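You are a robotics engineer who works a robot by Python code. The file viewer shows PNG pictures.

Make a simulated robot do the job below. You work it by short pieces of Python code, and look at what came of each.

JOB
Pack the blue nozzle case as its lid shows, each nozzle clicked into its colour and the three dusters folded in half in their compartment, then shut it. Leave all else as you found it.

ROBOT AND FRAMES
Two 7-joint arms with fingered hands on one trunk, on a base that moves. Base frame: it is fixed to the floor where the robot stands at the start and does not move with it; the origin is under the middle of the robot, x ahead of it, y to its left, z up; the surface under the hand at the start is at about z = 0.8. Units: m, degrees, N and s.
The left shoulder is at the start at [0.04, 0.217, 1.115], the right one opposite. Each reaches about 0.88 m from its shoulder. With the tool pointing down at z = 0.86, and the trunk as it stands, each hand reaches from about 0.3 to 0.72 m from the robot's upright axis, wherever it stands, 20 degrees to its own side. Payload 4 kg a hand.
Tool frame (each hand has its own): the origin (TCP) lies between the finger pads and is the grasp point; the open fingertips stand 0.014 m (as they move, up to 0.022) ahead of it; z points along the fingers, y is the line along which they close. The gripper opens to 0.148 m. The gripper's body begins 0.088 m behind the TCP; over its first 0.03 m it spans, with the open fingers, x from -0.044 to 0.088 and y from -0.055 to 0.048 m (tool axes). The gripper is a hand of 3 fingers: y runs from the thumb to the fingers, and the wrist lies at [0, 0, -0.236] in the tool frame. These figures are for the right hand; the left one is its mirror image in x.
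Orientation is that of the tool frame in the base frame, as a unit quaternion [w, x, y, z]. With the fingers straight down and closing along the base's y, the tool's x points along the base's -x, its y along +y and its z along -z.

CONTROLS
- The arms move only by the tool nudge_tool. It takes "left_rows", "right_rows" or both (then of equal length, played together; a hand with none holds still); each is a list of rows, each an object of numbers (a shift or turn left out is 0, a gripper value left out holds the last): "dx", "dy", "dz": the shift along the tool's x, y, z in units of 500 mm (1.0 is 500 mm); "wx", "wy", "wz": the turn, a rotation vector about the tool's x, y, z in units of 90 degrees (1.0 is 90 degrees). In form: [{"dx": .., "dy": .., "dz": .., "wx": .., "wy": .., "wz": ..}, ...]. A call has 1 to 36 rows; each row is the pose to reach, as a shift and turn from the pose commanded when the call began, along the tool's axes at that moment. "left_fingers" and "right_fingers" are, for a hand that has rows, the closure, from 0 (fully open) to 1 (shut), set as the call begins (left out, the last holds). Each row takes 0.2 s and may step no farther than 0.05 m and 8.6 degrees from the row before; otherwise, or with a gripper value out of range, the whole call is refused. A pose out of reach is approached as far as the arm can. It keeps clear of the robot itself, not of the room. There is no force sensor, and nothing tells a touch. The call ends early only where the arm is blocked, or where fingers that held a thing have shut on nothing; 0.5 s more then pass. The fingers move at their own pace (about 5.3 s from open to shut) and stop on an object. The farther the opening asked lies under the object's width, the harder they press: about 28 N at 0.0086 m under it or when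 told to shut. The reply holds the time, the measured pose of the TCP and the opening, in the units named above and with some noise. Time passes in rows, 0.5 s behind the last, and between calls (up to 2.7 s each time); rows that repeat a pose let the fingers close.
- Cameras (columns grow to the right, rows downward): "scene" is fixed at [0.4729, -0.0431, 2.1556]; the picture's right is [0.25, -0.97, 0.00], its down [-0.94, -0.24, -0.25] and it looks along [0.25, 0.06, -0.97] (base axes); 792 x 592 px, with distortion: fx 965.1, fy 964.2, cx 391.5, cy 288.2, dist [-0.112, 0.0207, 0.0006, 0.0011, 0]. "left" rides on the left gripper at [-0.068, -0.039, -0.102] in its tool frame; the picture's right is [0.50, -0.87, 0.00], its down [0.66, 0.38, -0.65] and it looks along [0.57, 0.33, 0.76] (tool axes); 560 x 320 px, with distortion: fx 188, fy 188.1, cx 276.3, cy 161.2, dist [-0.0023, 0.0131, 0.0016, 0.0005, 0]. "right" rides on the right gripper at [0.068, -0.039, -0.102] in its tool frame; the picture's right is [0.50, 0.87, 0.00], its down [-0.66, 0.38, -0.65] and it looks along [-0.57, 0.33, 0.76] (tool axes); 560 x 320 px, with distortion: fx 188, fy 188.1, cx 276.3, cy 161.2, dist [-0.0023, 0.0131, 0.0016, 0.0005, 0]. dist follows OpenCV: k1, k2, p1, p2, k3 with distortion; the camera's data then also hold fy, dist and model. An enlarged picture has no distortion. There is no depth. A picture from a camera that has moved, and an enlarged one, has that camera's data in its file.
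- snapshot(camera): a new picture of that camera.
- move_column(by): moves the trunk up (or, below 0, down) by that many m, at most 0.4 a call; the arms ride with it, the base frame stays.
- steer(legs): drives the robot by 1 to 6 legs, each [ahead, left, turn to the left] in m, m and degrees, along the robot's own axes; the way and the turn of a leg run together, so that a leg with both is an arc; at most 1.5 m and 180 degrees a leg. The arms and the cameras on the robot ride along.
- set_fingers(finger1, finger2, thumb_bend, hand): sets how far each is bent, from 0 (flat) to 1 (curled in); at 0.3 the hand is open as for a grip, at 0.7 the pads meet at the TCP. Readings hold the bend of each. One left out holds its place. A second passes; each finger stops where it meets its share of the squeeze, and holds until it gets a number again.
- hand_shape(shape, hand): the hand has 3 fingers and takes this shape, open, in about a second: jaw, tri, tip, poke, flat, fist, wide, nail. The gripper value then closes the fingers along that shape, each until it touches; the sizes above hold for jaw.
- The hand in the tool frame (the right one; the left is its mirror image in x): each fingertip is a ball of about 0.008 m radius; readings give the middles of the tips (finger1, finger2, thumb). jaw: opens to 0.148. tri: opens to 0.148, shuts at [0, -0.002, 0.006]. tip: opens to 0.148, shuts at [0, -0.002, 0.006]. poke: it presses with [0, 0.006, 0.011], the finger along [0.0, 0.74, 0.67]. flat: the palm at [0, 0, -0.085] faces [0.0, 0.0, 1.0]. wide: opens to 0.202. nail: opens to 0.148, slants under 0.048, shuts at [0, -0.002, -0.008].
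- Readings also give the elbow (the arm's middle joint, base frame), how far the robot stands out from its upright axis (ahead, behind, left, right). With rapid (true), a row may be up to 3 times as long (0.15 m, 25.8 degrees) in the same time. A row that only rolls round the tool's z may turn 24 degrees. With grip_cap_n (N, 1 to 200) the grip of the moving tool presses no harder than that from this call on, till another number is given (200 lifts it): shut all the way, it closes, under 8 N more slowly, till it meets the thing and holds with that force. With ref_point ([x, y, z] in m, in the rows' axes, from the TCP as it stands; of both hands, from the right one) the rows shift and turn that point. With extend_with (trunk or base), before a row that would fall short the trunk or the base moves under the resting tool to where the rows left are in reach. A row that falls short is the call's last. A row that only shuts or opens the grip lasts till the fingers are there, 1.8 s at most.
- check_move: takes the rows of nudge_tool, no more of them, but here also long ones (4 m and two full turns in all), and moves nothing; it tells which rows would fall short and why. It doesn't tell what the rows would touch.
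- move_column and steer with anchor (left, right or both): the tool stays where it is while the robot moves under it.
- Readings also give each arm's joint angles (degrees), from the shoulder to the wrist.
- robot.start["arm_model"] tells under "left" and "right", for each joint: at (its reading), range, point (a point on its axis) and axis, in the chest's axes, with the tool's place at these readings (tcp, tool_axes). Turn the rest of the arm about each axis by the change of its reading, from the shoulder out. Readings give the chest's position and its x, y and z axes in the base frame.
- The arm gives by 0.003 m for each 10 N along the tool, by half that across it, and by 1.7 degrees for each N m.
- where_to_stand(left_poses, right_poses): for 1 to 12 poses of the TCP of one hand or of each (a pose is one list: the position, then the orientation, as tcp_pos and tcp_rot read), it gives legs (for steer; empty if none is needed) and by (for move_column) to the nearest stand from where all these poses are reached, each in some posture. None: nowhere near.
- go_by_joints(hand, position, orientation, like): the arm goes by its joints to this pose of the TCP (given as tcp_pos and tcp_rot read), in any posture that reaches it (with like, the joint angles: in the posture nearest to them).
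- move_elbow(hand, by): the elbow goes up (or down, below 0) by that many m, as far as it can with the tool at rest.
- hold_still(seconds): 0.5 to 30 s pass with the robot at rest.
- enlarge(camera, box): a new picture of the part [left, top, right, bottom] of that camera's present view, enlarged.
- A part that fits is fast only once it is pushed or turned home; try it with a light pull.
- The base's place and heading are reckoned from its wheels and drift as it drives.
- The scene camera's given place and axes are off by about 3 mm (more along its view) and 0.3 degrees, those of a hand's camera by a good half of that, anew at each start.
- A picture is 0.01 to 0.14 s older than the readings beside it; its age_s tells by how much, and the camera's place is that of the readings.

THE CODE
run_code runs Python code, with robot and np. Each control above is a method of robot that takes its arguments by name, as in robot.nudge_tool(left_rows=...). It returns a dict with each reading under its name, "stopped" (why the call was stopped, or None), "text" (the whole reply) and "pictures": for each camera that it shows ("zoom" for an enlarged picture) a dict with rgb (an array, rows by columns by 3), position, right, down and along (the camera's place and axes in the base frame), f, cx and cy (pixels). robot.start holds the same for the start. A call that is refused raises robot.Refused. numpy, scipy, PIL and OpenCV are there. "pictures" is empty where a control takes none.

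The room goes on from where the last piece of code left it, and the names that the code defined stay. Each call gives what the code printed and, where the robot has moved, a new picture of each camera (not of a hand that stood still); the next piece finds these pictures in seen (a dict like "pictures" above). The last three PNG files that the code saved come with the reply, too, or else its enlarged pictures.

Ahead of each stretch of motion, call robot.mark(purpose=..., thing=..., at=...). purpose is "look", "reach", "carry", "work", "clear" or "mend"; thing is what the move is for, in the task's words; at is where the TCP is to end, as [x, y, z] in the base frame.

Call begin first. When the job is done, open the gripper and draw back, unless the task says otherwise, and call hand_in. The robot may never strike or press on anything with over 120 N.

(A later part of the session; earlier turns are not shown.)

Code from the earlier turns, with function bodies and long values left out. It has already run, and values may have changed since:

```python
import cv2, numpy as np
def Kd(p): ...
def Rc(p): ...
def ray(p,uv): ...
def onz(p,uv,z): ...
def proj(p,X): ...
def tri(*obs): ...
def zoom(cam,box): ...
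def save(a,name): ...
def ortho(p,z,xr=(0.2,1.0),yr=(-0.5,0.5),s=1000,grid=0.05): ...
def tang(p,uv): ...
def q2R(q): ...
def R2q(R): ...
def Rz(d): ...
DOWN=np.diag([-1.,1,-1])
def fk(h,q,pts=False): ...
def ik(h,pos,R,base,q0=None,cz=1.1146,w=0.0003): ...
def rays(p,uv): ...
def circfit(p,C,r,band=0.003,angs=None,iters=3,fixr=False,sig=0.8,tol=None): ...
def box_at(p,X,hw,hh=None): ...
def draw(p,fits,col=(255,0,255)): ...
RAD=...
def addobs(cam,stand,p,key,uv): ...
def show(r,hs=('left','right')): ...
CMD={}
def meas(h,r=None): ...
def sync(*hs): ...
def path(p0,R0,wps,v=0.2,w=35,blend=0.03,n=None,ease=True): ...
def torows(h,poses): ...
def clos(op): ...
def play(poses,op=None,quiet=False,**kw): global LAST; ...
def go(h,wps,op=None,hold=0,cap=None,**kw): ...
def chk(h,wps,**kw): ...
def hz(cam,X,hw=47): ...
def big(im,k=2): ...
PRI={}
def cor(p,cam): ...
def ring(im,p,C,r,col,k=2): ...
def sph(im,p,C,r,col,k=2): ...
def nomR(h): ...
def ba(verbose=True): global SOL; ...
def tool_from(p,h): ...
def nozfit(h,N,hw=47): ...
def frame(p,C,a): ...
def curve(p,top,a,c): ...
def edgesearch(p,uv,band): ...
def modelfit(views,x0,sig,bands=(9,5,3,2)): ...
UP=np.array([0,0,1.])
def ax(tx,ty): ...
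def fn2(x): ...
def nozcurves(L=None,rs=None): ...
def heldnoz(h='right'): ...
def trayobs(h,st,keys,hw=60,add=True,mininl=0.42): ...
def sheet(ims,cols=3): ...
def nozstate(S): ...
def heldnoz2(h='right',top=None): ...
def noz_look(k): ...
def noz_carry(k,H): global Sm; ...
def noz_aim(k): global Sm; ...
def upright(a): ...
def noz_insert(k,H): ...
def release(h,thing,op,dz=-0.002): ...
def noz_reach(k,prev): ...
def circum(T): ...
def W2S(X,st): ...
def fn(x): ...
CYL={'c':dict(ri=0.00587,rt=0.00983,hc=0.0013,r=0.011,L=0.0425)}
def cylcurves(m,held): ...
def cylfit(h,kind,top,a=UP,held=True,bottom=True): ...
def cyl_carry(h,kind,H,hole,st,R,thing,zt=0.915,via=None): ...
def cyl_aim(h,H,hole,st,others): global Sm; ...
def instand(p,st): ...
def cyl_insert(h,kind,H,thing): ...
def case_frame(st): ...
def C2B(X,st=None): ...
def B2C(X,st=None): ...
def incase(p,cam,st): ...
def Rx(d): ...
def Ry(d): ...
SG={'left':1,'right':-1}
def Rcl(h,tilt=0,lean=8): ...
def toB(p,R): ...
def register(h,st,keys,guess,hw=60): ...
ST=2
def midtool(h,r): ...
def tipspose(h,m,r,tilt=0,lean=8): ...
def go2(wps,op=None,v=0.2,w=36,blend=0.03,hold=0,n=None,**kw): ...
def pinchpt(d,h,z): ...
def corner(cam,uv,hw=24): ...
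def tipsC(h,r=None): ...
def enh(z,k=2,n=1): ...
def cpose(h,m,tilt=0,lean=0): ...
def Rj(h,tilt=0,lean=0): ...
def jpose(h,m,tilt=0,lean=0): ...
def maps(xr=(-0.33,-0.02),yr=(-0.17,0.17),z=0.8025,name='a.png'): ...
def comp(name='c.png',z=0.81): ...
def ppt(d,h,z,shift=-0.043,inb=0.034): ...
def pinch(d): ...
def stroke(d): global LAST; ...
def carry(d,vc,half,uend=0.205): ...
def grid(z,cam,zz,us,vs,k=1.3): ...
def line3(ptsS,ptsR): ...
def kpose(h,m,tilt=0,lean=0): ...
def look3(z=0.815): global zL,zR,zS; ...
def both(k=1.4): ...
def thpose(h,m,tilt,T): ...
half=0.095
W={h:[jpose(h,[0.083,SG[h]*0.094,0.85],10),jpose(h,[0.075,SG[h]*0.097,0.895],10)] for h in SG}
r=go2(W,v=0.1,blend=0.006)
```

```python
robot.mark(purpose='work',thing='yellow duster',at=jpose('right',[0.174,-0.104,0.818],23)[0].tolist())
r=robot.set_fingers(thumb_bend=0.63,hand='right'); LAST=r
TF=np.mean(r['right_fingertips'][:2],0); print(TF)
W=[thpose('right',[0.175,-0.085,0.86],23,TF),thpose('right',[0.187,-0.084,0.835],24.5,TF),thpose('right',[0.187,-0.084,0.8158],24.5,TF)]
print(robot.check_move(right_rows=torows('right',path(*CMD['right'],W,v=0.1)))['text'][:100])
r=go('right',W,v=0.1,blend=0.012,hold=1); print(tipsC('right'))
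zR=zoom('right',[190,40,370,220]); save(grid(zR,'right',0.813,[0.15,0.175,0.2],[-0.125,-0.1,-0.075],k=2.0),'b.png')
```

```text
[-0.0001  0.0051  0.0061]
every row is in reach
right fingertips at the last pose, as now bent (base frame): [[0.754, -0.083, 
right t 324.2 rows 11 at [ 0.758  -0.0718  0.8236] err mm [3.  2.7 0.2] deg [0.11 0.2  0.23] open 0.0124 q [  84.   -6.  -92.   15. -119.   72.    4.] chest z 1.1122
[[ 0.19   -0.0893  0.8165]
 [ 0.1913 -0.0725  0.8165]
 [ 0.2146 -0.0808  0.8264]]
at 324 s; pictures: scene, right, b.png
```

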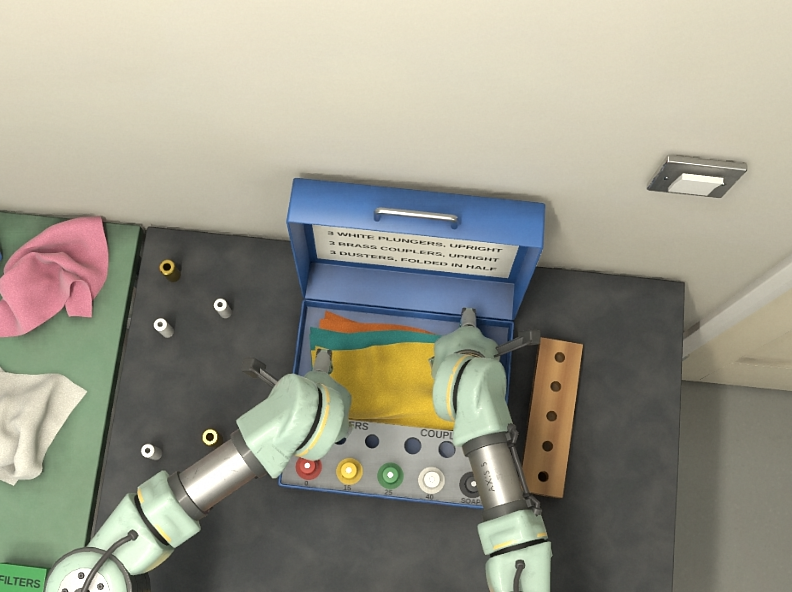

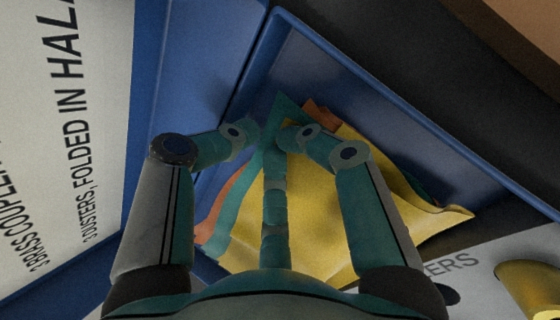

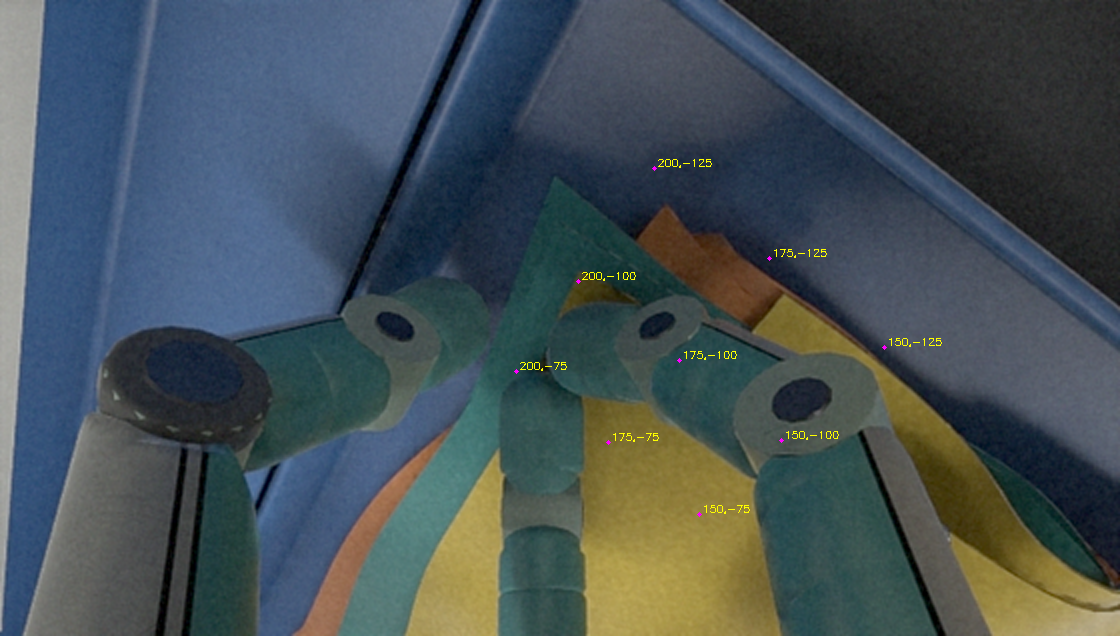

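```python
r=go('right',[thpose('right',[0.185,-0.085,0.8150],24.5,TF),thpose('right',[0.174,-0.101,0.8152],23.5,TF)],v=0.03,blend=0.002); print(tipsC('right'))
r=go('right',[thpose('right',[0.172,-0.101,0.84],23,TF),thpose('right',[0.10,-0.12,0.90],15,TF)],v=0.12,blend=0.012)
zR=zoom('right',[150,10,380,240]); save(grid(zR,'right',0.813,[0.15,0.175,0.2],[-0.125,-0.1,-0.075],k=2.0),'b.png')
comp('c.png',0.814)
```

```text
right t 326.1 rows 6 at [ 0.7454 -0.0916  0.823 ] err mm [0.7 1.5 0.2] deg [ 0.03 -0.15  0.28] open 0.0115 q [  85.    5.  -95.   37. -123.   74.   16.] chest z 1.1122
[[ 0.1753 -0.1076  0.8165]
 [ 0.176  -0.0904  0.8158]
 [ 0.1994 -0.0987  0.8255]]
right t 328.0 rows 7 at [ 0.6745 -0.1213  0.9071] err mm [-0.6  0.8 -0.1] deg [-0.07 -0.32  0.15] open 0.012 q [  96.   17.  -98.   63. -121.   91.   20.] chest z 1.1122
at 328 s; pictures: scene, right, b.png, c.png
```

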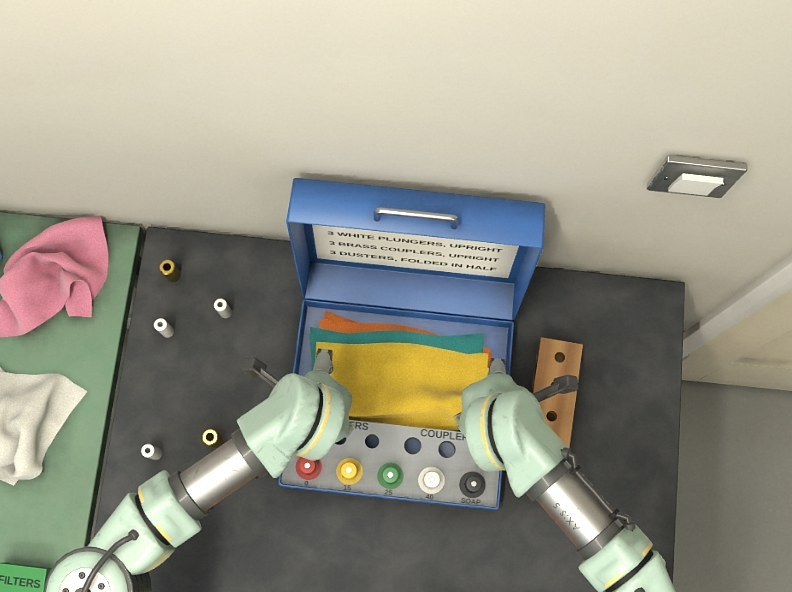

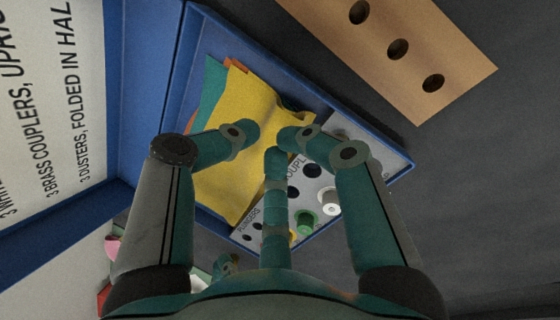

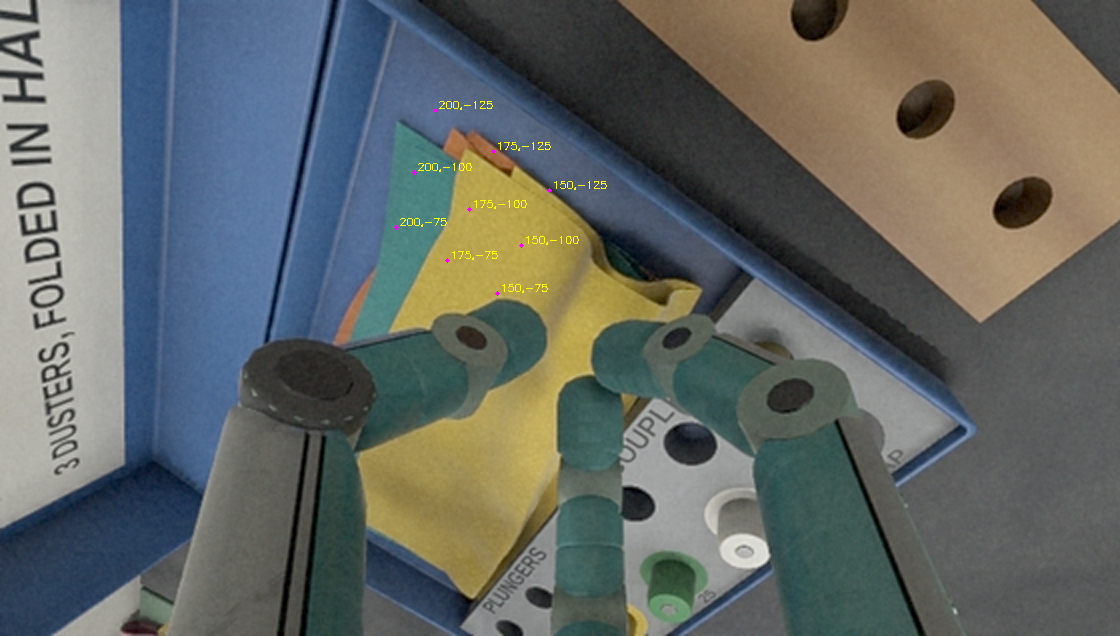

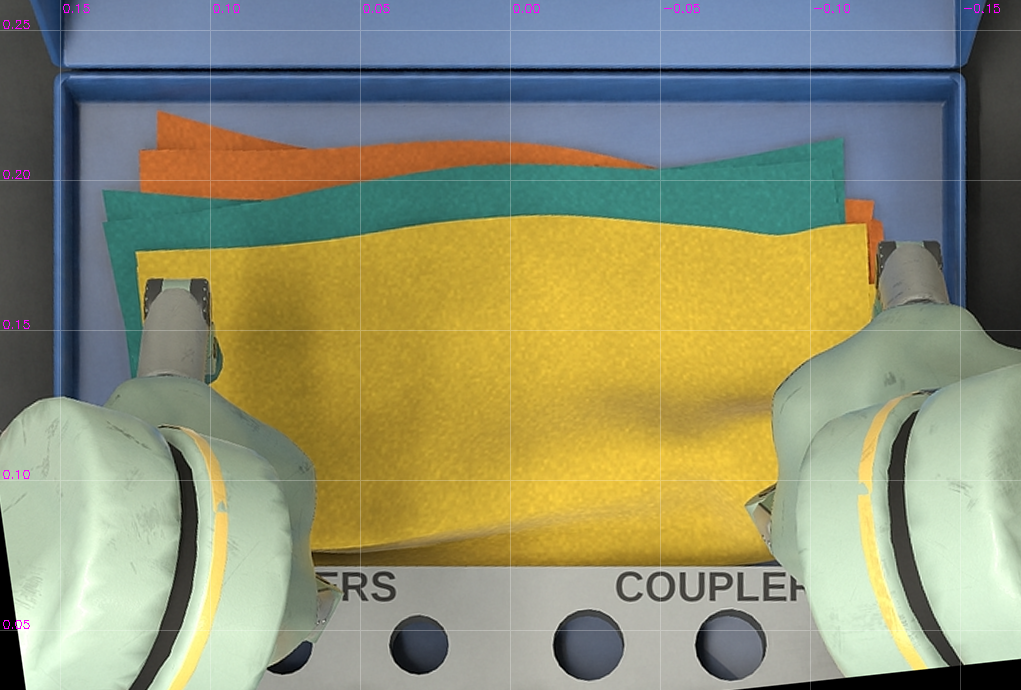

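```python
print(CYL, PRI if len(str(PRI))<1500 else '', RAD)
for k in ['pA','pB','pC','cA','cB','cR','p1','p2','p3','c1','c2','c3']: print(k,B2C(SOL['pt'](k,ST)).round(4))
```

```text
{'c': {'ri': 0.00587, 'rt': 0.00983, 'hc': 0.0013, 'r': 0.011, 'L': 0.0425}} {'n_yel': (array([ 0.604 , -0.2235,  0.845 ]), 0.02), 'n_wht': (array([ 0.646 , -0.2203,  0.845 ]), 0.02), 'n_red': (array([ 0.6881, -0.2172,  0.845 ]), 0.02), 'n_blk': (array([ 0.7301, -0.214 ,  0.845 ]), 0.02), 'n_grn': (array([ 0.772 , -0.2109,  0.845 ]), 0.02), 'cA': (array([0.5417, 0.2288, 0.847 ]), 0.02), 'cB': (array([0.7564, 0.3583, 0.847 ]), 0.02), 'cR': (array([ 0.5715, -0.3647,  0.847 ]), 0.02), 'pA': (array([0.5023, 0.3053, 0.85  ]), 0.02), 'pB': (array([0.6739, 0.3412, 0.85  ]), 0.02), 'pC': (array([0.7219, 0.2676, 0.85  ]), 0.02)} {'red': 0.018, 'yel': 0.018, 'grn': 0.018, 'wht': 0.018, 'blk': 0.018, 'p1': 0.0098, 'p2': 0.0098, 'p3': 0.0098, 'c1': 0.0118, 'c2': 0.0118, 'c3': 0.0118}
pA [-0.005   0.3296  0.8508]
pB [0.1697 0.3411 0.8508]
pC [0.2069 0.2615 0.8508]
cA [0.0235 0.2492 0.844 ]
cB [0.2548 0.3474 0.844 ]
cR [-0.0307 -0.3435  0.844 ]
p1 [0.044  0.1199 0.8264]
p2 [0.044  0.075  0.8264]
p3 [0.044  0.03   0.8264]
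c1 [ 0.044  -0.026   0.8264]
c2 [ 0.044  -0.073   0.8264]
c3 [ 0.044  -0.12    0.8264]
at 328 s; pictures: none, as the robot has not moved
```

```python
full=robot.snapshot(camera='scene')['pictures']['scene']; qF=incase(full,'scene',0)
for p,z in [((150,227),0.802),((288,237),0.802),((545,266),0.802),((684,282),0.802),((686,380),0.0),((790,390),0.0),((138,225),0.802),((88,590),0.802)]: print(p,onz(qF,np.array(p,float),z).round(3))
pic=seen['right']; p,R=meas('right'); nrm=np.array([0.5,-0.866,0])
for uv in [(308,131),(350,153)]:
    o,v=ray(pic,np.array(uv,float)); o=R.T@(o-p); v=R.T@v
    t=(0.009-o@nrm)/(v@nrm); X=o+t*v-0.009*nrm; print(X.round(4),np.hypot(*X[:2]))
save(enh(zoom('scene',[100,190,310,340]),1.2),'a.png')
def ikc(h,pc,Rc_,base,q0=None):
    return ik(h,pc,Rc_,base,q0=q0,cz=1.116)
q0=[85,75,-88,70,-120,95,0]
for base in [(-0.576,0.10,-60),(-0.576,0.15,-55),(-0.576,0.15,-65),(-0.576,0.05,-70)]:
    print(base)
    for k,z,tilt in [('cB',0.841,8),('pC',0.848,0),('pB',0.848,0),('pA',0.848,0),('c2',0.845,0),('p1',0.85,0)]:
        X=B2C(SOL['pt'](k,ST)); X[2]=z; out=[]
        for yaw in (-90,30,150):
            q,e,el=ikc('left',X,Ry(-tilt)@Rz(yaw)@DOWN,base,q0); out.append((round(e*1000,1),np.round(q).astype(int).tolist()))
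        print('  ',k,out)
```

```text
(150, 227) [0.324 0.395 0.802]
(288, 237) [0.33  0.187 0.802]
(545, 266) [ 0.326 -0.192  0.802]
(684, 282) [ 0.324 -0.398  0.802]
(686, 380) [ 0.336 -0.639  0.   ]
(790, 390) [ 0.338 -0.882  0.   ]
(138, 225) [0.325 0.413 0.802]
(88, 590) [-0.2    0.394  0.802]
[ 0.0229  0.0132 -0.0096] 0.026466006476287524
[ 0.0361  0.0209 -0.0395] 0.04170759462794541
(-0.576, 0.1, -60)
   cB [(np.float64(35.1), [33, 104, -69, 65, -90, 61, -169]), (np.float64(0.0), [81, 94, -96, 43, -105, 86, -78]), (np.float64(0.0), [83, 94, -98, 43, -106, 87, 42])]
   pC [(np.float64(19.1), [14, 103, -46, 70, -90, 75, -169]), (np.float64(0.0), [81, 95, -90, 61, -115, 99, -65]), (np.float64(0.0), [82, 95, -91, 61, -116, 99, 55])]
   pB [(np.float64(25.1), [40, 111, -76, 79, -90, 69, -169]), (np.float64(0.0), [79, 106, -92, 68, -111, 95, -68]), (np.float64(0.0), [89, 106, -97, 68, -118, 100, 51])]
   pA [(np.float64(0.0), [67, 129, -92, 115, -107, 77, -157]), (np.float64(0.0), [77, 129, -94, 115, -115, 88, -40]), (np.float64(0.0), [97, 131, -98, 115, -131, 110, 69])]
   c2 [(np.float64(0.0), [95, 69, -104, 95, -118, 97, -124]), (np.float64(0.0), [87, 69, -93, 95, -123, 102, -6]), (np.float64(0.0), [75, 69, -77, 95, -130, 109, 110])]
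   p1 [(np.float64(0.0), [74, 98, -83, 111, -121, 98, -137]), (np.float64(0.0), [81, 98, -89, 111, -122, 100, -18]), (np.float64(0.0), [88, 98, -95, 111, -123, 101, 101])]
(-0.576, 0.15, -55)
   cB [(np.float64(22.9), [-19, 101, -14, 62, -90, 66, -169]), (np.float64(0.0), [81, 86, -91, 48, -113, 89, -69]), (np.float64(0.0), [79, 86, -89, 48, -113, 89, 51])]
   pC [(np.float64(9.2), [-39, 104, 10, 65, -90, 79, -169]), (np.float64(0.0), [86, 83, -92, 60, -119, 101, -59]), (np.float64(0.0), [82, 83, -87, 60, -120, 102, 60])]
   pB [(np.float64(10.9), [10, 104, -41, 76, -90, 75, -169]), (np.float64(0.0), [80, 96, -89, 71, -117, 99, -60]), (np.float64(0.0), [85, 96, -93, 71, -118, 100, 60])]
   pA [(np.float64(0.0), [65, 117, -84, 119, -112, 83, -146]), (np.float64(0.0), [77, 116, -91, 119, -118, 92, -30]), (np.float64(0.0), [97, 117, -100, 119, -129, 107, 83])]
   c2 [(np.float64(0.0), [94, 53, -105, 82, -114, 95, -125]), (np.float64(0.0), [88, 53, -94, 82, -122, 102, -8]), (np.float64(0.0), [77, 53, -75, 82, -136, 114, 106])]
   p1 [(np.float64(0.0), [91, 83, -97, 106, -123, 101, -134]), (np.float64(0.0), [85, 83, -91, 106, -124, 103, -14]), (np.float64(0.0), [80, 83, -85, 106, -125, 104, 105])]
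(-0.576, 0.15, -65)
   cB [(np.float64(25.8), [42, 106, -78, 66, -90, 64, -169]), (np.float64(0.0), [83, 100, -97, 51, -107, 86, -70]), (np.float64(0.0), [89, 100, -101, 51, -111, 88, 50])]
   pC [(np.float64(10.6), [24, 104, -56, 70, -90, 77, -169]), (np.float64(0.0), [80, 98, -90, 64, -114, 98, -59]), (np.float64(0.0), [86, 98, -94, 64, -117, 100, 60])]
   pB [(np.float64(15.2), [47, 113, -81, 79, -90, 72, -169]), (np.float64(0.0), [79, 110, -93, 73, -111, 94, -61]), (np.float64(0.0), [91, 110, -97, 73, -120, 101, 56])]
   pA [(np.float64(0.0), [66, 131, -93, 119, -107, 76, -149]), (np.float64(0.0), [78, 132, -95, 119, -115, 88, -33]), (np.float64(0.0), [99, 133, -98, 119, -133, 113, 74])]
   c2 [(np.float64(0.0), [95, 69, -103, 91, -118, 97, -123]), (np.float64(0.0), [87, 69, -92, 91, -123, 102, -5]), (np.float64(0.0), [76, 69, -77, 91, -130, 109, 112])]
   p1 [(np.float64(0.0), [74, 99, -83, 111, -120, 97, -133]), (np.float64(0.0), [83, 99, -90, 111, -122, 100, -14]), (np.float64(0.0), [89, 99, -96, 111, -124, 102, 105])]
(-0.576, 0.05, -70)
   cB [(np.float64(54.0), [61, 117, -103, 66, -90, 55, -169]), (np.float64(0.0), [100, 104, -108, 22, -109, 92, -99]), (np.float64(0.0), [104, 104, -106, 22, -116, 93, 20])]
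   pC [(np.float64(35.7), [54, 116, -91, 74, -90, 68, -169]), (np.float64(0.0), [81, 111, -97, 56, -108, 95, -75]), (np.float64(0.0), [91, 111, -98, 56, -118, 101, 43])]
   pB [(np.float64(45.9), [57, 124, -100, 80, -90, 62, -169]), (np.float64(0.0), [83, 120, -99, 58, -107, 95, -81]), (np.float64(0.0), [92, 121, -97, 58, -120, 102, 36])]
   pA [(np.float64(4.4), [58, 143, -106, 109, -90, 59, -169]), (np.float64(0.0), [62, 144, -105, 107, -92, 63, -52]), (np.float64(0.0), [62, 144, -105, 107, -92, 63, 68])]
   c2 [(np.float64(0.0), [80, 93, -88, 107, -122, 100, -127]), (np.float64(0.0), [83, 93, -91, 107, -123, 100, -7]), (np.float64(0.0), [85, 93, -92, 107, -123, 100, 113])]
   p1 [(np.float64(0.0), [67, 121, -88, 113, -110, 82, -142]), (np.float64(0.0), [79, 121, -92, 113, -117, 92, -25]), (np.float64(0.0), [100, 122, -100, 113, -131, 111, 86])]
at 328 s; pictures: a.png
```

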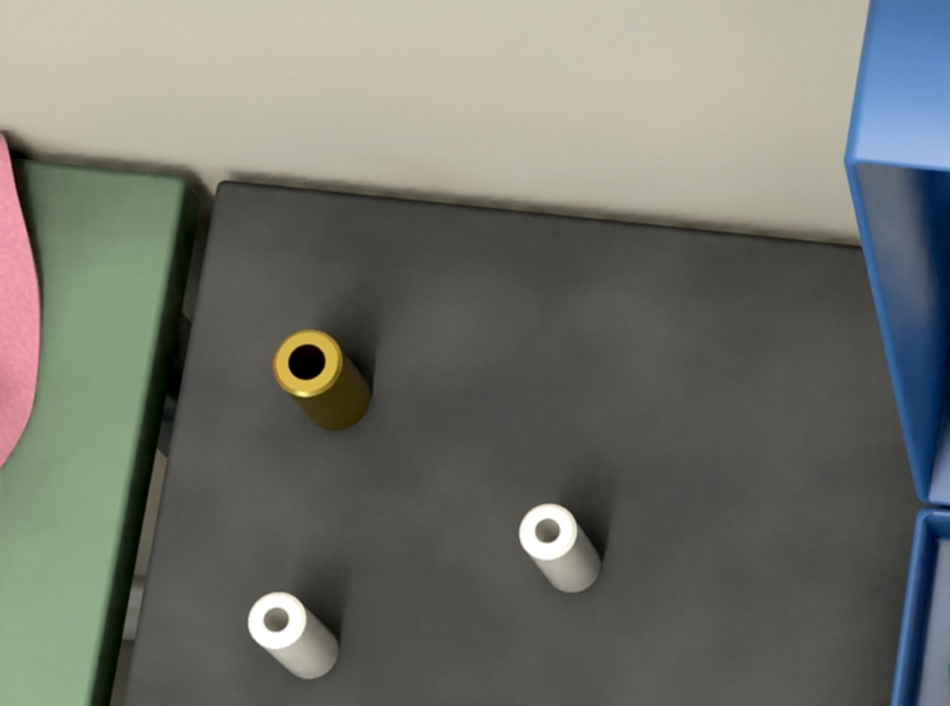

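```python
def vpose(X,psi,tilt=0): return toB(np.array(X,float),Ry(-tilt)@Rz(psi)@DOWN)
XA=B2C(SOL['pt']('pA',ST))
robot.mark(purpose='reach',thing='white plunger',at=vpose([XA[0],XA[1],0.848],125)[0].tolist())
W={'left':[vpose([0.05,0.18,0.92],102,6),vpose([XA[0],XA[1],0.91],125)],'right':[vpose([0.0,-0.17,0.95],90,8),vpose([-0.2,-0.27,0.97],90,0)]}
n=max(len(path(*CMD[h],W[h],v=0.2)) for h in SG)
t=robot.check_move(**{h+'_rows':torows(h,path(*CMD[h],W[h],v=0.2,n=n)) for h in SG})['text']; print(n,t[:100])
if 'every row' in t:
    r=go2(W,op={'left':0.042,'right':0.1},v=0.2,blend=0.05)
    for h in SG: print(r[h+'_shape'],r[h+'_opening'],r[h+'_fingertips'],r[h+'_elbow'])
    print(r['stands out'])
```

```text
11 every row is in reach
left fingertips at the last pose, as now bent (base frame): [[0.495, 0.31, 0.9
left t 330.7 rows 11 at [0.5044 0.3082 0.9098] err mm [-0.8  0.1 -0.2] deg [ 0.16 -0.2   0.06] open 0.0 q [  94.   46.  -90.   78. -126.  114.   30.] chest z 1.1122
right t 330.7 rows 11 at [ 0.3953 -0.3129  0.9697] err mm [-0.4 -0.1 -0.3] deg [-0.14 -0.33  0.18] open 0.0 q [ 112.   59.  -97.  128. -112.  113.   32.] chest z 1.1122
poke 0.0 [[-0.0156, 0.0088, -0.0332], [0.0161, 0.0105, -0.0328], [-0.0004, 0.001, 0.0061]] [0.234, 0.394, 1.131]
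poke 0.0 [[0.0162, 0.0098, -0.0332], [-0.017, 0.0087, -0.0328], [-0.0004, -0.0002, 0.0065]] [0.296, -0.576, 1.189]
[0.62, 0.28, 0.52, 0.58]
at 331 s; pictures: scene, right, left
```

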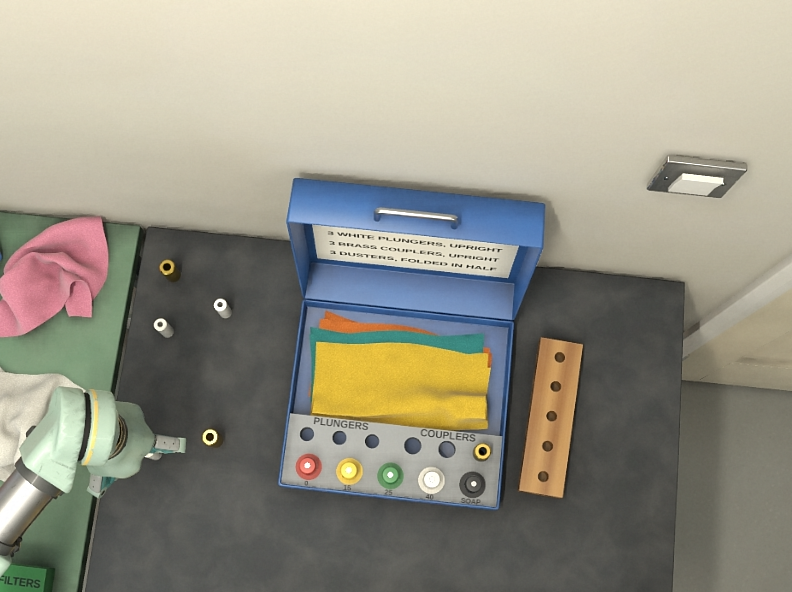

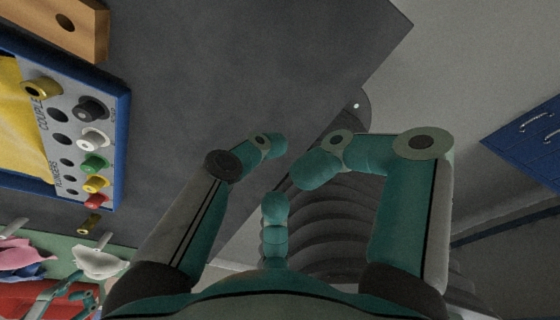

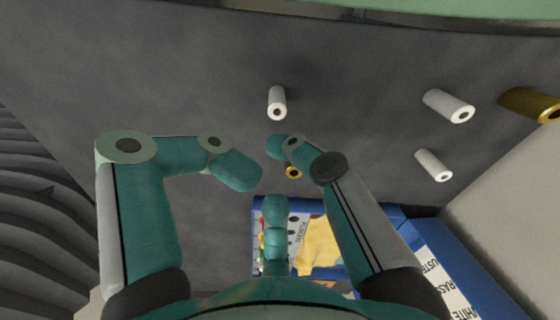

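```python
q=incase(seen['right'],'right',ST); print(q['position'])
for p in [(482,143),(559,88),(559,200),(450,243),(559,205),(412,26),(372,110)]:
    o,v=ray(q,np.array(p,float)); print(p,v.round(2),onz(q,np.array(p,float),0.0).round(2))
save(enh(zoom('right',[360,0,560,320]),1.5),'a.png'); comp('c.png',0.826)
```

```text
[-0.1616 -0.3395  1.0736]
(482, 143) [-0.83 -0.03 -0.56] [-1.74 -0.39  0.  ]
(559, 88) [-0.79 -0.22 -0.57] [-1.66 -0.76  0.  ]
(559, 200) [-0.93 -0.01 -0.37] [-2.89 -0.38  0.  ]
(450, 243) [-0.9   0.27 -0.34] [-2.98  0.52  0.  ]
(559, 205) [-0.93 -0.   -0.36] [-2.98 -0.35  0.  ]
(412, 26) [-0.47 -0.18 -0.86] [-0.74 -0.57  0.  ]
(372, 110) [-0.57  0.11 -0.81] [-0.91 -0.19  0.  ]
at 331 s; pictures: a.png, c.png
```

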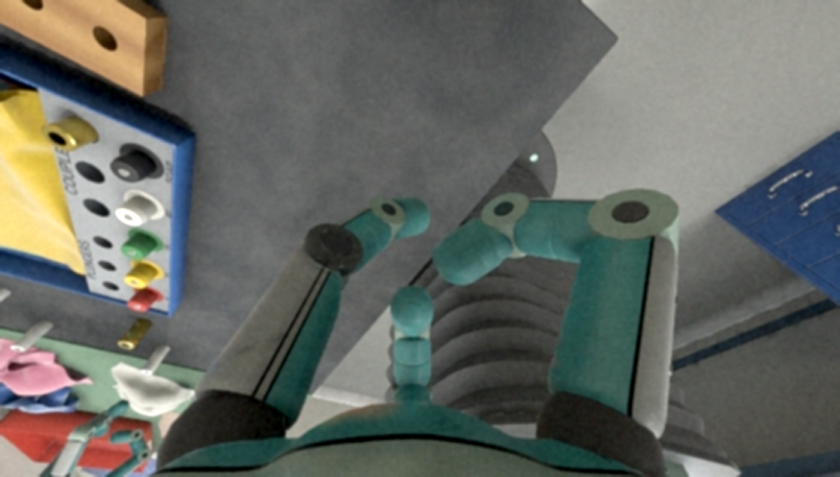

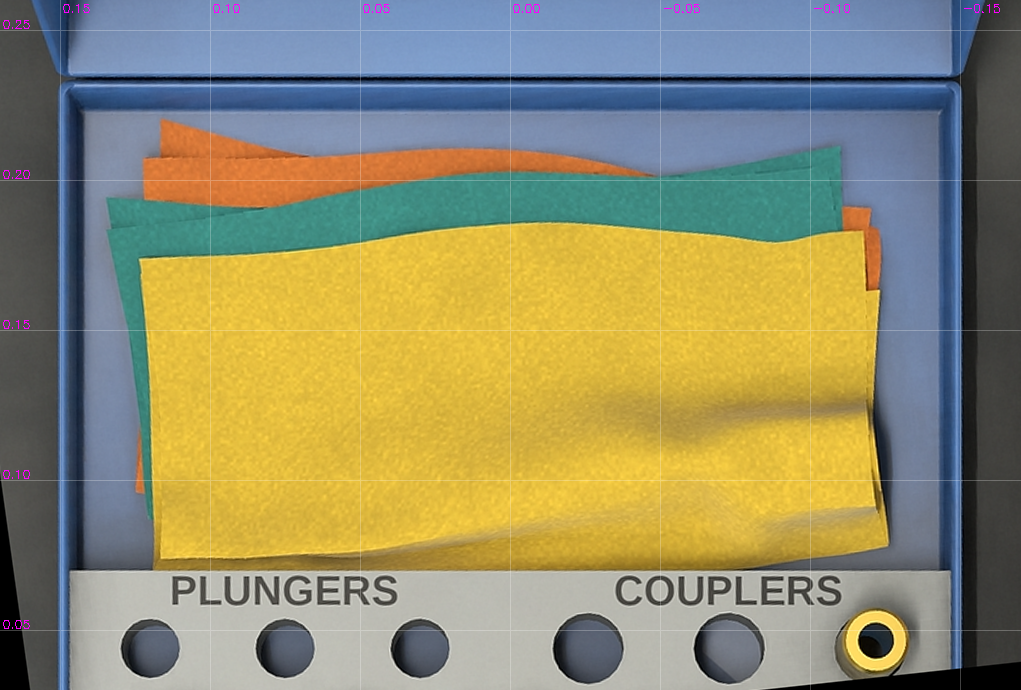

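```python
for h in SG: r=robot.hand_shape(shape='jaw',hand=h)
r=robot.steer(legs=[[0,0.14,0],[0,0,-58]],anchor='left'); LAST=r; print(r['text'])
```

```text
time_s: 343.8
left_tcp_pos: [0.4941, 0.326, 0.9099]
left_tcp_rot: [0.001, 0.925, -0.381, 0.0]
left_opening: 0.1471
left_shape: jaw
left_bend: [0.3, 0.3, 0.31]
left_fingertips: [[-0.0711, 0.0403, 0.0064], [0.0708, 0.0407, 0.0061], [0.0003, -0.0819, 0.0059]]
left_joint angles: [88.9, 122.9, -83.1, 119.4, -125.4, 116.4, 50.6]
left_elbow: [0.273, 0.499, 1.122]
right_tcp_pos: [0.0226, -0.4203, 0.9698]
right_tcp_rot: [-0.001, -0.362, 0.932, -0.003]
right_opening: 0.1468
right_shape: jaw
right_bend: [0.3, 0.3, 0.31]
right_fingertips: [[0.0715, 0.0407, 0.0057], [-0.0708, 0.0409, 0.0058], [0.0003, -0.0826, 0.0067]]
right_joint angles: [111.1, 58.5, -97.3, 127.2, -112.0, 112.4, 31.3]
right_elbow: [-0.249, -0.488, 1.189]
trunk travel left (down, up): [-0.285, 0.221]
robot x, y, heading: [-0.037, 0.0408, -47.3]
stands out: [0.47, 0.28, 0.68, 0.58]
chest position: [-0.0329, 0.0358, 1.1141]
chest axes: [[0.6741, -0.7387, -0.002], [0.7387, 0.6741, -0.0008], [0.0019, -0.0009, 1.0]]
at 344 s; pictures: scene, right, left
```

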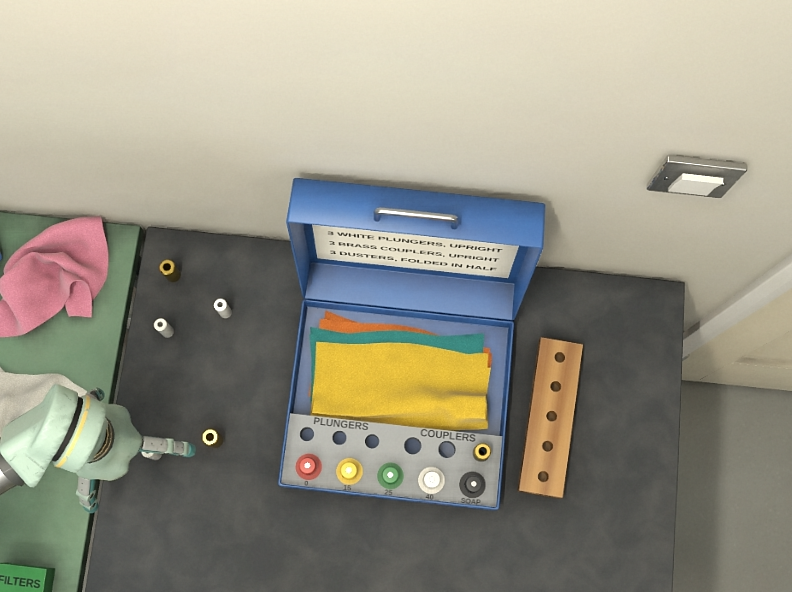

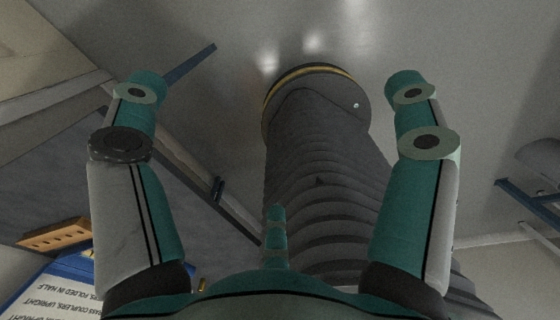

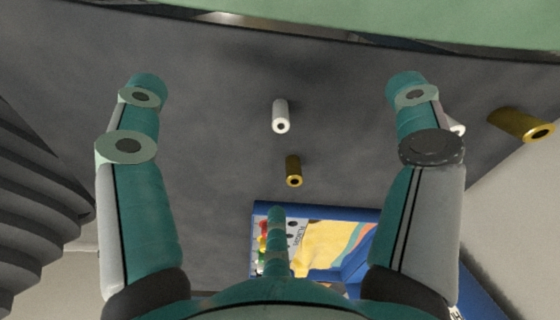

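```python
sync()
s=robot.snapshot(camera='left')['pictures']['left']; sc_=cor(s,'left'); ims=[]
ZT={'p':0.8508,'c':0.844}; RI={'p':0.0039,'c':0.00587}
got={}
for k,uv in [('pA',(281,127)),('cA',(294,181)),('cB',(541,131))]:
    X=onz(sc_,np.array(uv,float),ZT[k[0]]); z=zoom('left',box_at(s,X,47)); zc=cor(z,'left')
    f=circfit(zc,X,RI[k[0]],band=0.003,iters=4); print(k,f['C'].round(4),round(f['r'],4),round(f['inl'],2),'stand2 model',SOL['pt'](k,2).round(4)); ims.append(draw(zc,[f])); got[k]=(z,f)
save(np.vstack(ims),'a.png')
```

```text
pA [0.5023 0.3136 0.8508] 0.0039 1.0 stand2 model [0.5052 0.3081 0.8508]
cA [0.5432 0.2358 0.844 ] 0.0059 1.0 stand2 model [0.5446 0.2324 0.844 ]
cB [0.7582 0.3682 0.844 ] 0.0059 1.0 stand2 model [0.76  0.362 0.844]
at 344 s; pictures: a.png
```

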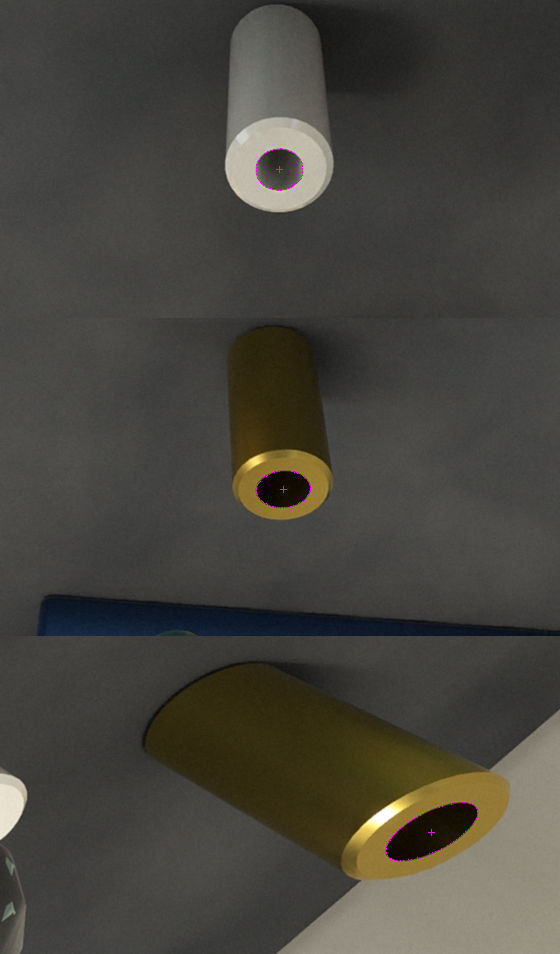

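```python
for k,(z,f) in got.items(): addobs('left',3,z,k,f['uv'])
ba(False); ST=3
o,ims=trayobs('left',3,['p1','p2','p3','c1'],hw=47,mininl=0.7)
ba(True); print(case_frame(3))
for k in ['pA','pB','pC','cA','cB']: print(k,SOL['pt'](k,3).round(4))
z=got['pA'][0]; zc=cor(z,'left'); X=got['pA'][1]['C']
def fn(x):
    m=dict(ri=x[3],rt=x[4],hc=x[5],r=x[6],L=x[2]-0.8015); return x[:3],UP,cylcurves(m,False)
x,e,s_,im=modelfit([(zc,fn)],[*X,0.0039,0.008,0.001,0.009],[.002,.002,.003,.0005,.0005,.0005,.0005],bands=(9,5,3,2)); print(x.round(5),e,s_)
save(im[0],'a.png'); 
if ims: save(sheet(ims,2),'b.png')
```

```text
p1 seen-model mm [0.03 0.54] inl 0.98
   p2 seen-model mm [0.1  0.69] inl 0.72
   p3 seen-model mm [0.14 0.78] inl 0.56
   c1 seen-model mm [-1.19 -2.5 ] inl 0.37
cost 20.8 obs 90
tray [3.47 2.18 0.41 0.22 0.04] +- [0.83 0.65 0.83 1.76 0.7 ]
scene [-0.66 -0.69  1.22  2.06 -0.5  -0.23] +- [2.61 2.65 1.25 2.07 1.98 1.76]
right [ 0.96 -0.43 -2.   -3.19 -1.48 -2.39] +- [0.25 0.58 0.73 0.91 1.15 1.  ]
left [ 0.22 -0.92 -1.    1.31 -0.49 -0.41] +- [0.37 0.67 0.83 2.02 1.65 1.79]
('st', 1) [  0.4    2.26 -10.06] +- [0.76 1.09 1.55]
('st', 2) [-0.87  2.04 -1.64] +- [0.93 1.29 1.79]
('st', 3) [ 0.34 -0.43 10.13] +- [1.34 1.95 2.71]
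(array([ 0.5574, -0.0134,  0.    ]), np.float64(8.69692882333969))
pA [0.5027 0.3123 0.8484]
pB [0.674  0.3502 0.8484]
pC [0.7229 0.277  0.8484]
cA [0.5429 0.2364 0.8445]
cB [0.7567 0.3684 0.8445]
[0.5027 0.3123 0.8483 0.0039 0.0091 0.0011 0.009 ] 0.24451373185093017 0.8430034129692833
at 344 s; pictures: a.png, b.png
```

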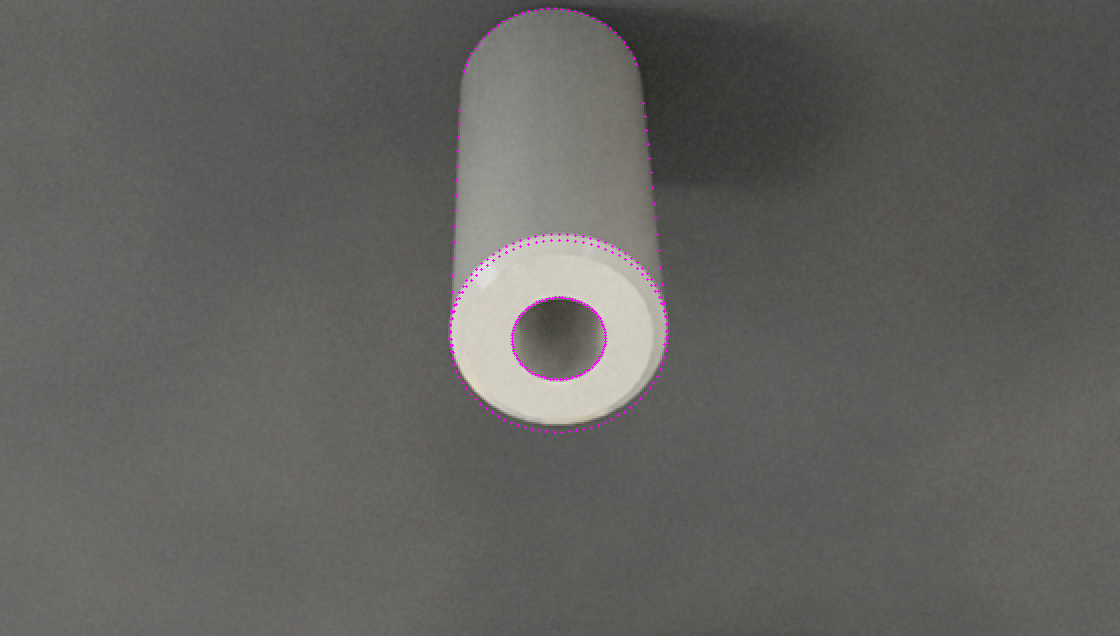

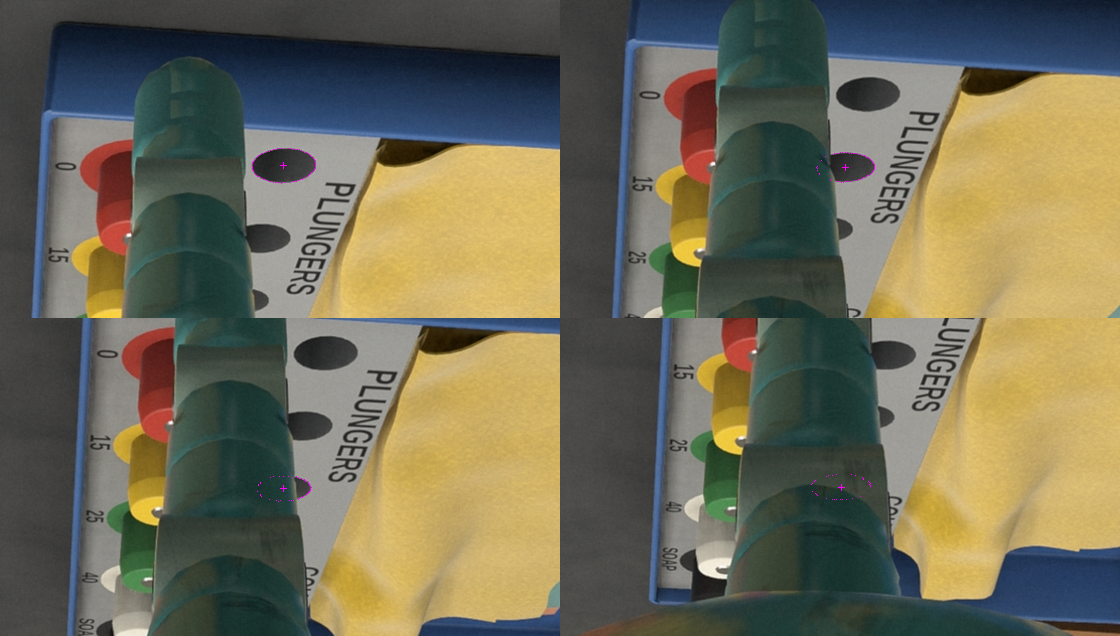

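```python
CYL['p']=dict(ri=0.00395,rt=None,hc=0.0012,r=0.009,L=0.0464)
_cc=cylcurves
def cylcurves(m,held):
    if m['rt'] is not None: return _cc(m,held)
    cs=[('ring',0,m['ri'],-180,180),('ring',0,m['ri'],-178,182),('ring',m['hc'],m['r'],-45 if held else -130,45 if held else 130),('ring',m['L'],m['r'],-45 if held else -70,45 if held else 70)]
    if not held: cs+=[('side',0.004,m['L']-0.004,m['r'],1),('side',0.004,m['L']-0.004,m['r'],-1)]
    return cs
def RB(psi,tilt=0): return Rz(case_frame(ST)[1])@Ry(-tilt)@Rz(psi)@DOWN
h='left'; R=RB(125); X=SOL['pt']('pA',ST); g=X-R@np.array([0,0.0008,-0.003])
robot.mark(purpose='reach',thing='white plunger',at=g.tolist())
ps=path(*CMD[h],[(g+[0,0,0.03],R),(g,R)],v=0.03,blend=0.015,n=19)
r=play({h:ps},{h:0.034},grip_cap_n=15); print(r['left_fingertips'])
H=cylfit(h,'p',X,held=False); save(H['im'],'a.png')
```

```text
left t 348.9 rows 19 at [0.503  0.3118 0.8452] err mm [-0.2 -1.  -0.2] deg [ 0.21 -0.09 -0.  ] open 0.0344 q [  94.  120.  -98.  119. -127.  105.   57.] chest z 1.1135
[[-0.021, 0.0119, 0.0056], [0.0224, 0.012, 0.0056], [-0.0001, -0.0248, 0.0055]]
  cyl: top [0.5027 0.3119 0.8482] in tool [-0.6  0.2 -3.2] bottom in tool [-0.8  0.2 43.2] tilt deg [ 0.1 -0.4] fit 0.25 1.0
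at 349 s; pictures: scene, left, a.png
```

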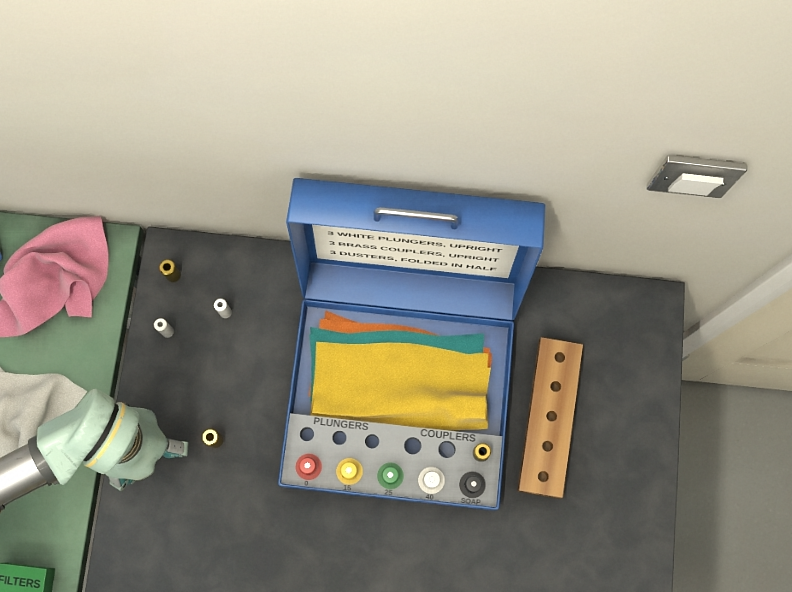

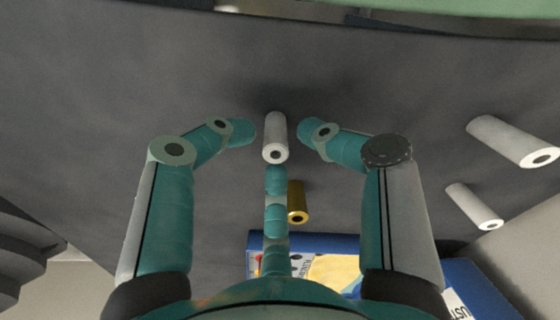

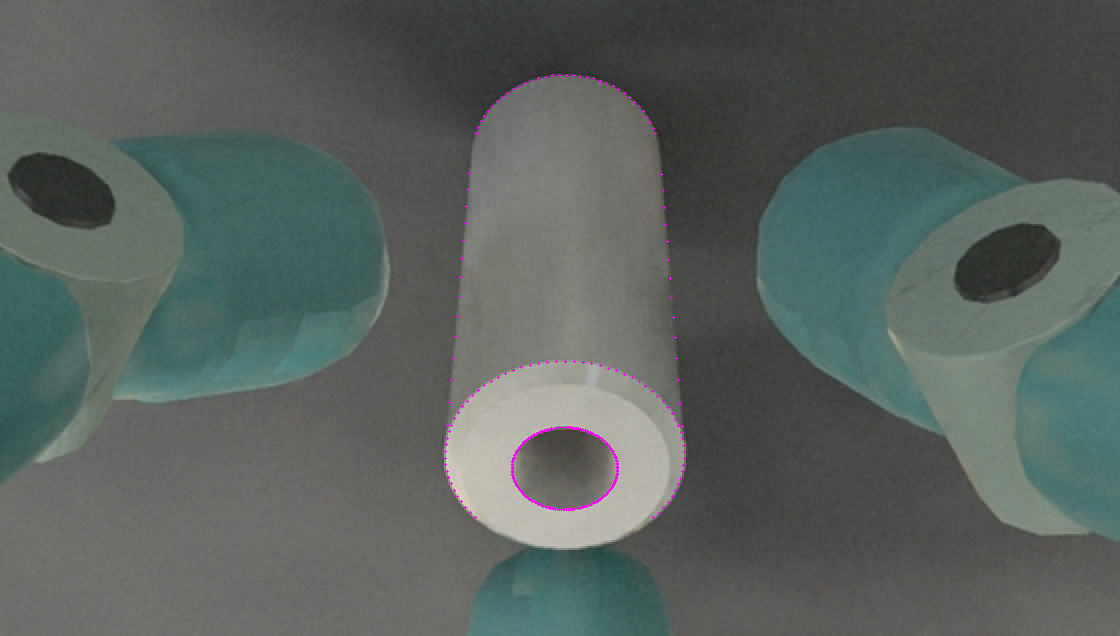

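```python
H=cyl_carry(h,'p',H,'p1',ST,RB(125),'white plunger',zt=0.905); print(LAST['left_opening'])
im=cyl_aim(h,H,'p1',ST,['p2','p3']); save(np.vstack([H['im'],im]),'a.png')
```

```text
left t 350.9 rows 4 at [0.5038 0.3126 0.8455] err mm [ 0.5 -1.  -0.1] deg [ 0.17 -0.2  -0.  ] open 0.014 q [  94.  120.  -98.  119. -127.  105.   57.] chest z 1.1135
left t 354.0 rows 13 at [0.5836 0.1119 0.8747] err mm [-0.  -0.7 -0.1] deg [ 0.11 -0.05  0.15] open 0.0139 q [  84.   87.  -84.  108. -126.  109.   78.] chest z 1.1143
  cyl: top [0.5838 0.1097 0.8786] in tool [ 1.5  1.3 -3.9] bottom in tool [ 1.   1.  42.5] tilt deg [ 0.2 -0.8] fit 0.13 0.95
0.0139
   hole seen-model mm [-0.33 -0.55] 1.0
   p2 seen-model mm [0.11 0.15] inl 0.43
   p3 seen-model mm [-0.39 -0.8 ] inl 0.66
  hole - bottom mm [-1.25  0.88 -5.82]
at 354 s; pictures: scene, left, a.png
```

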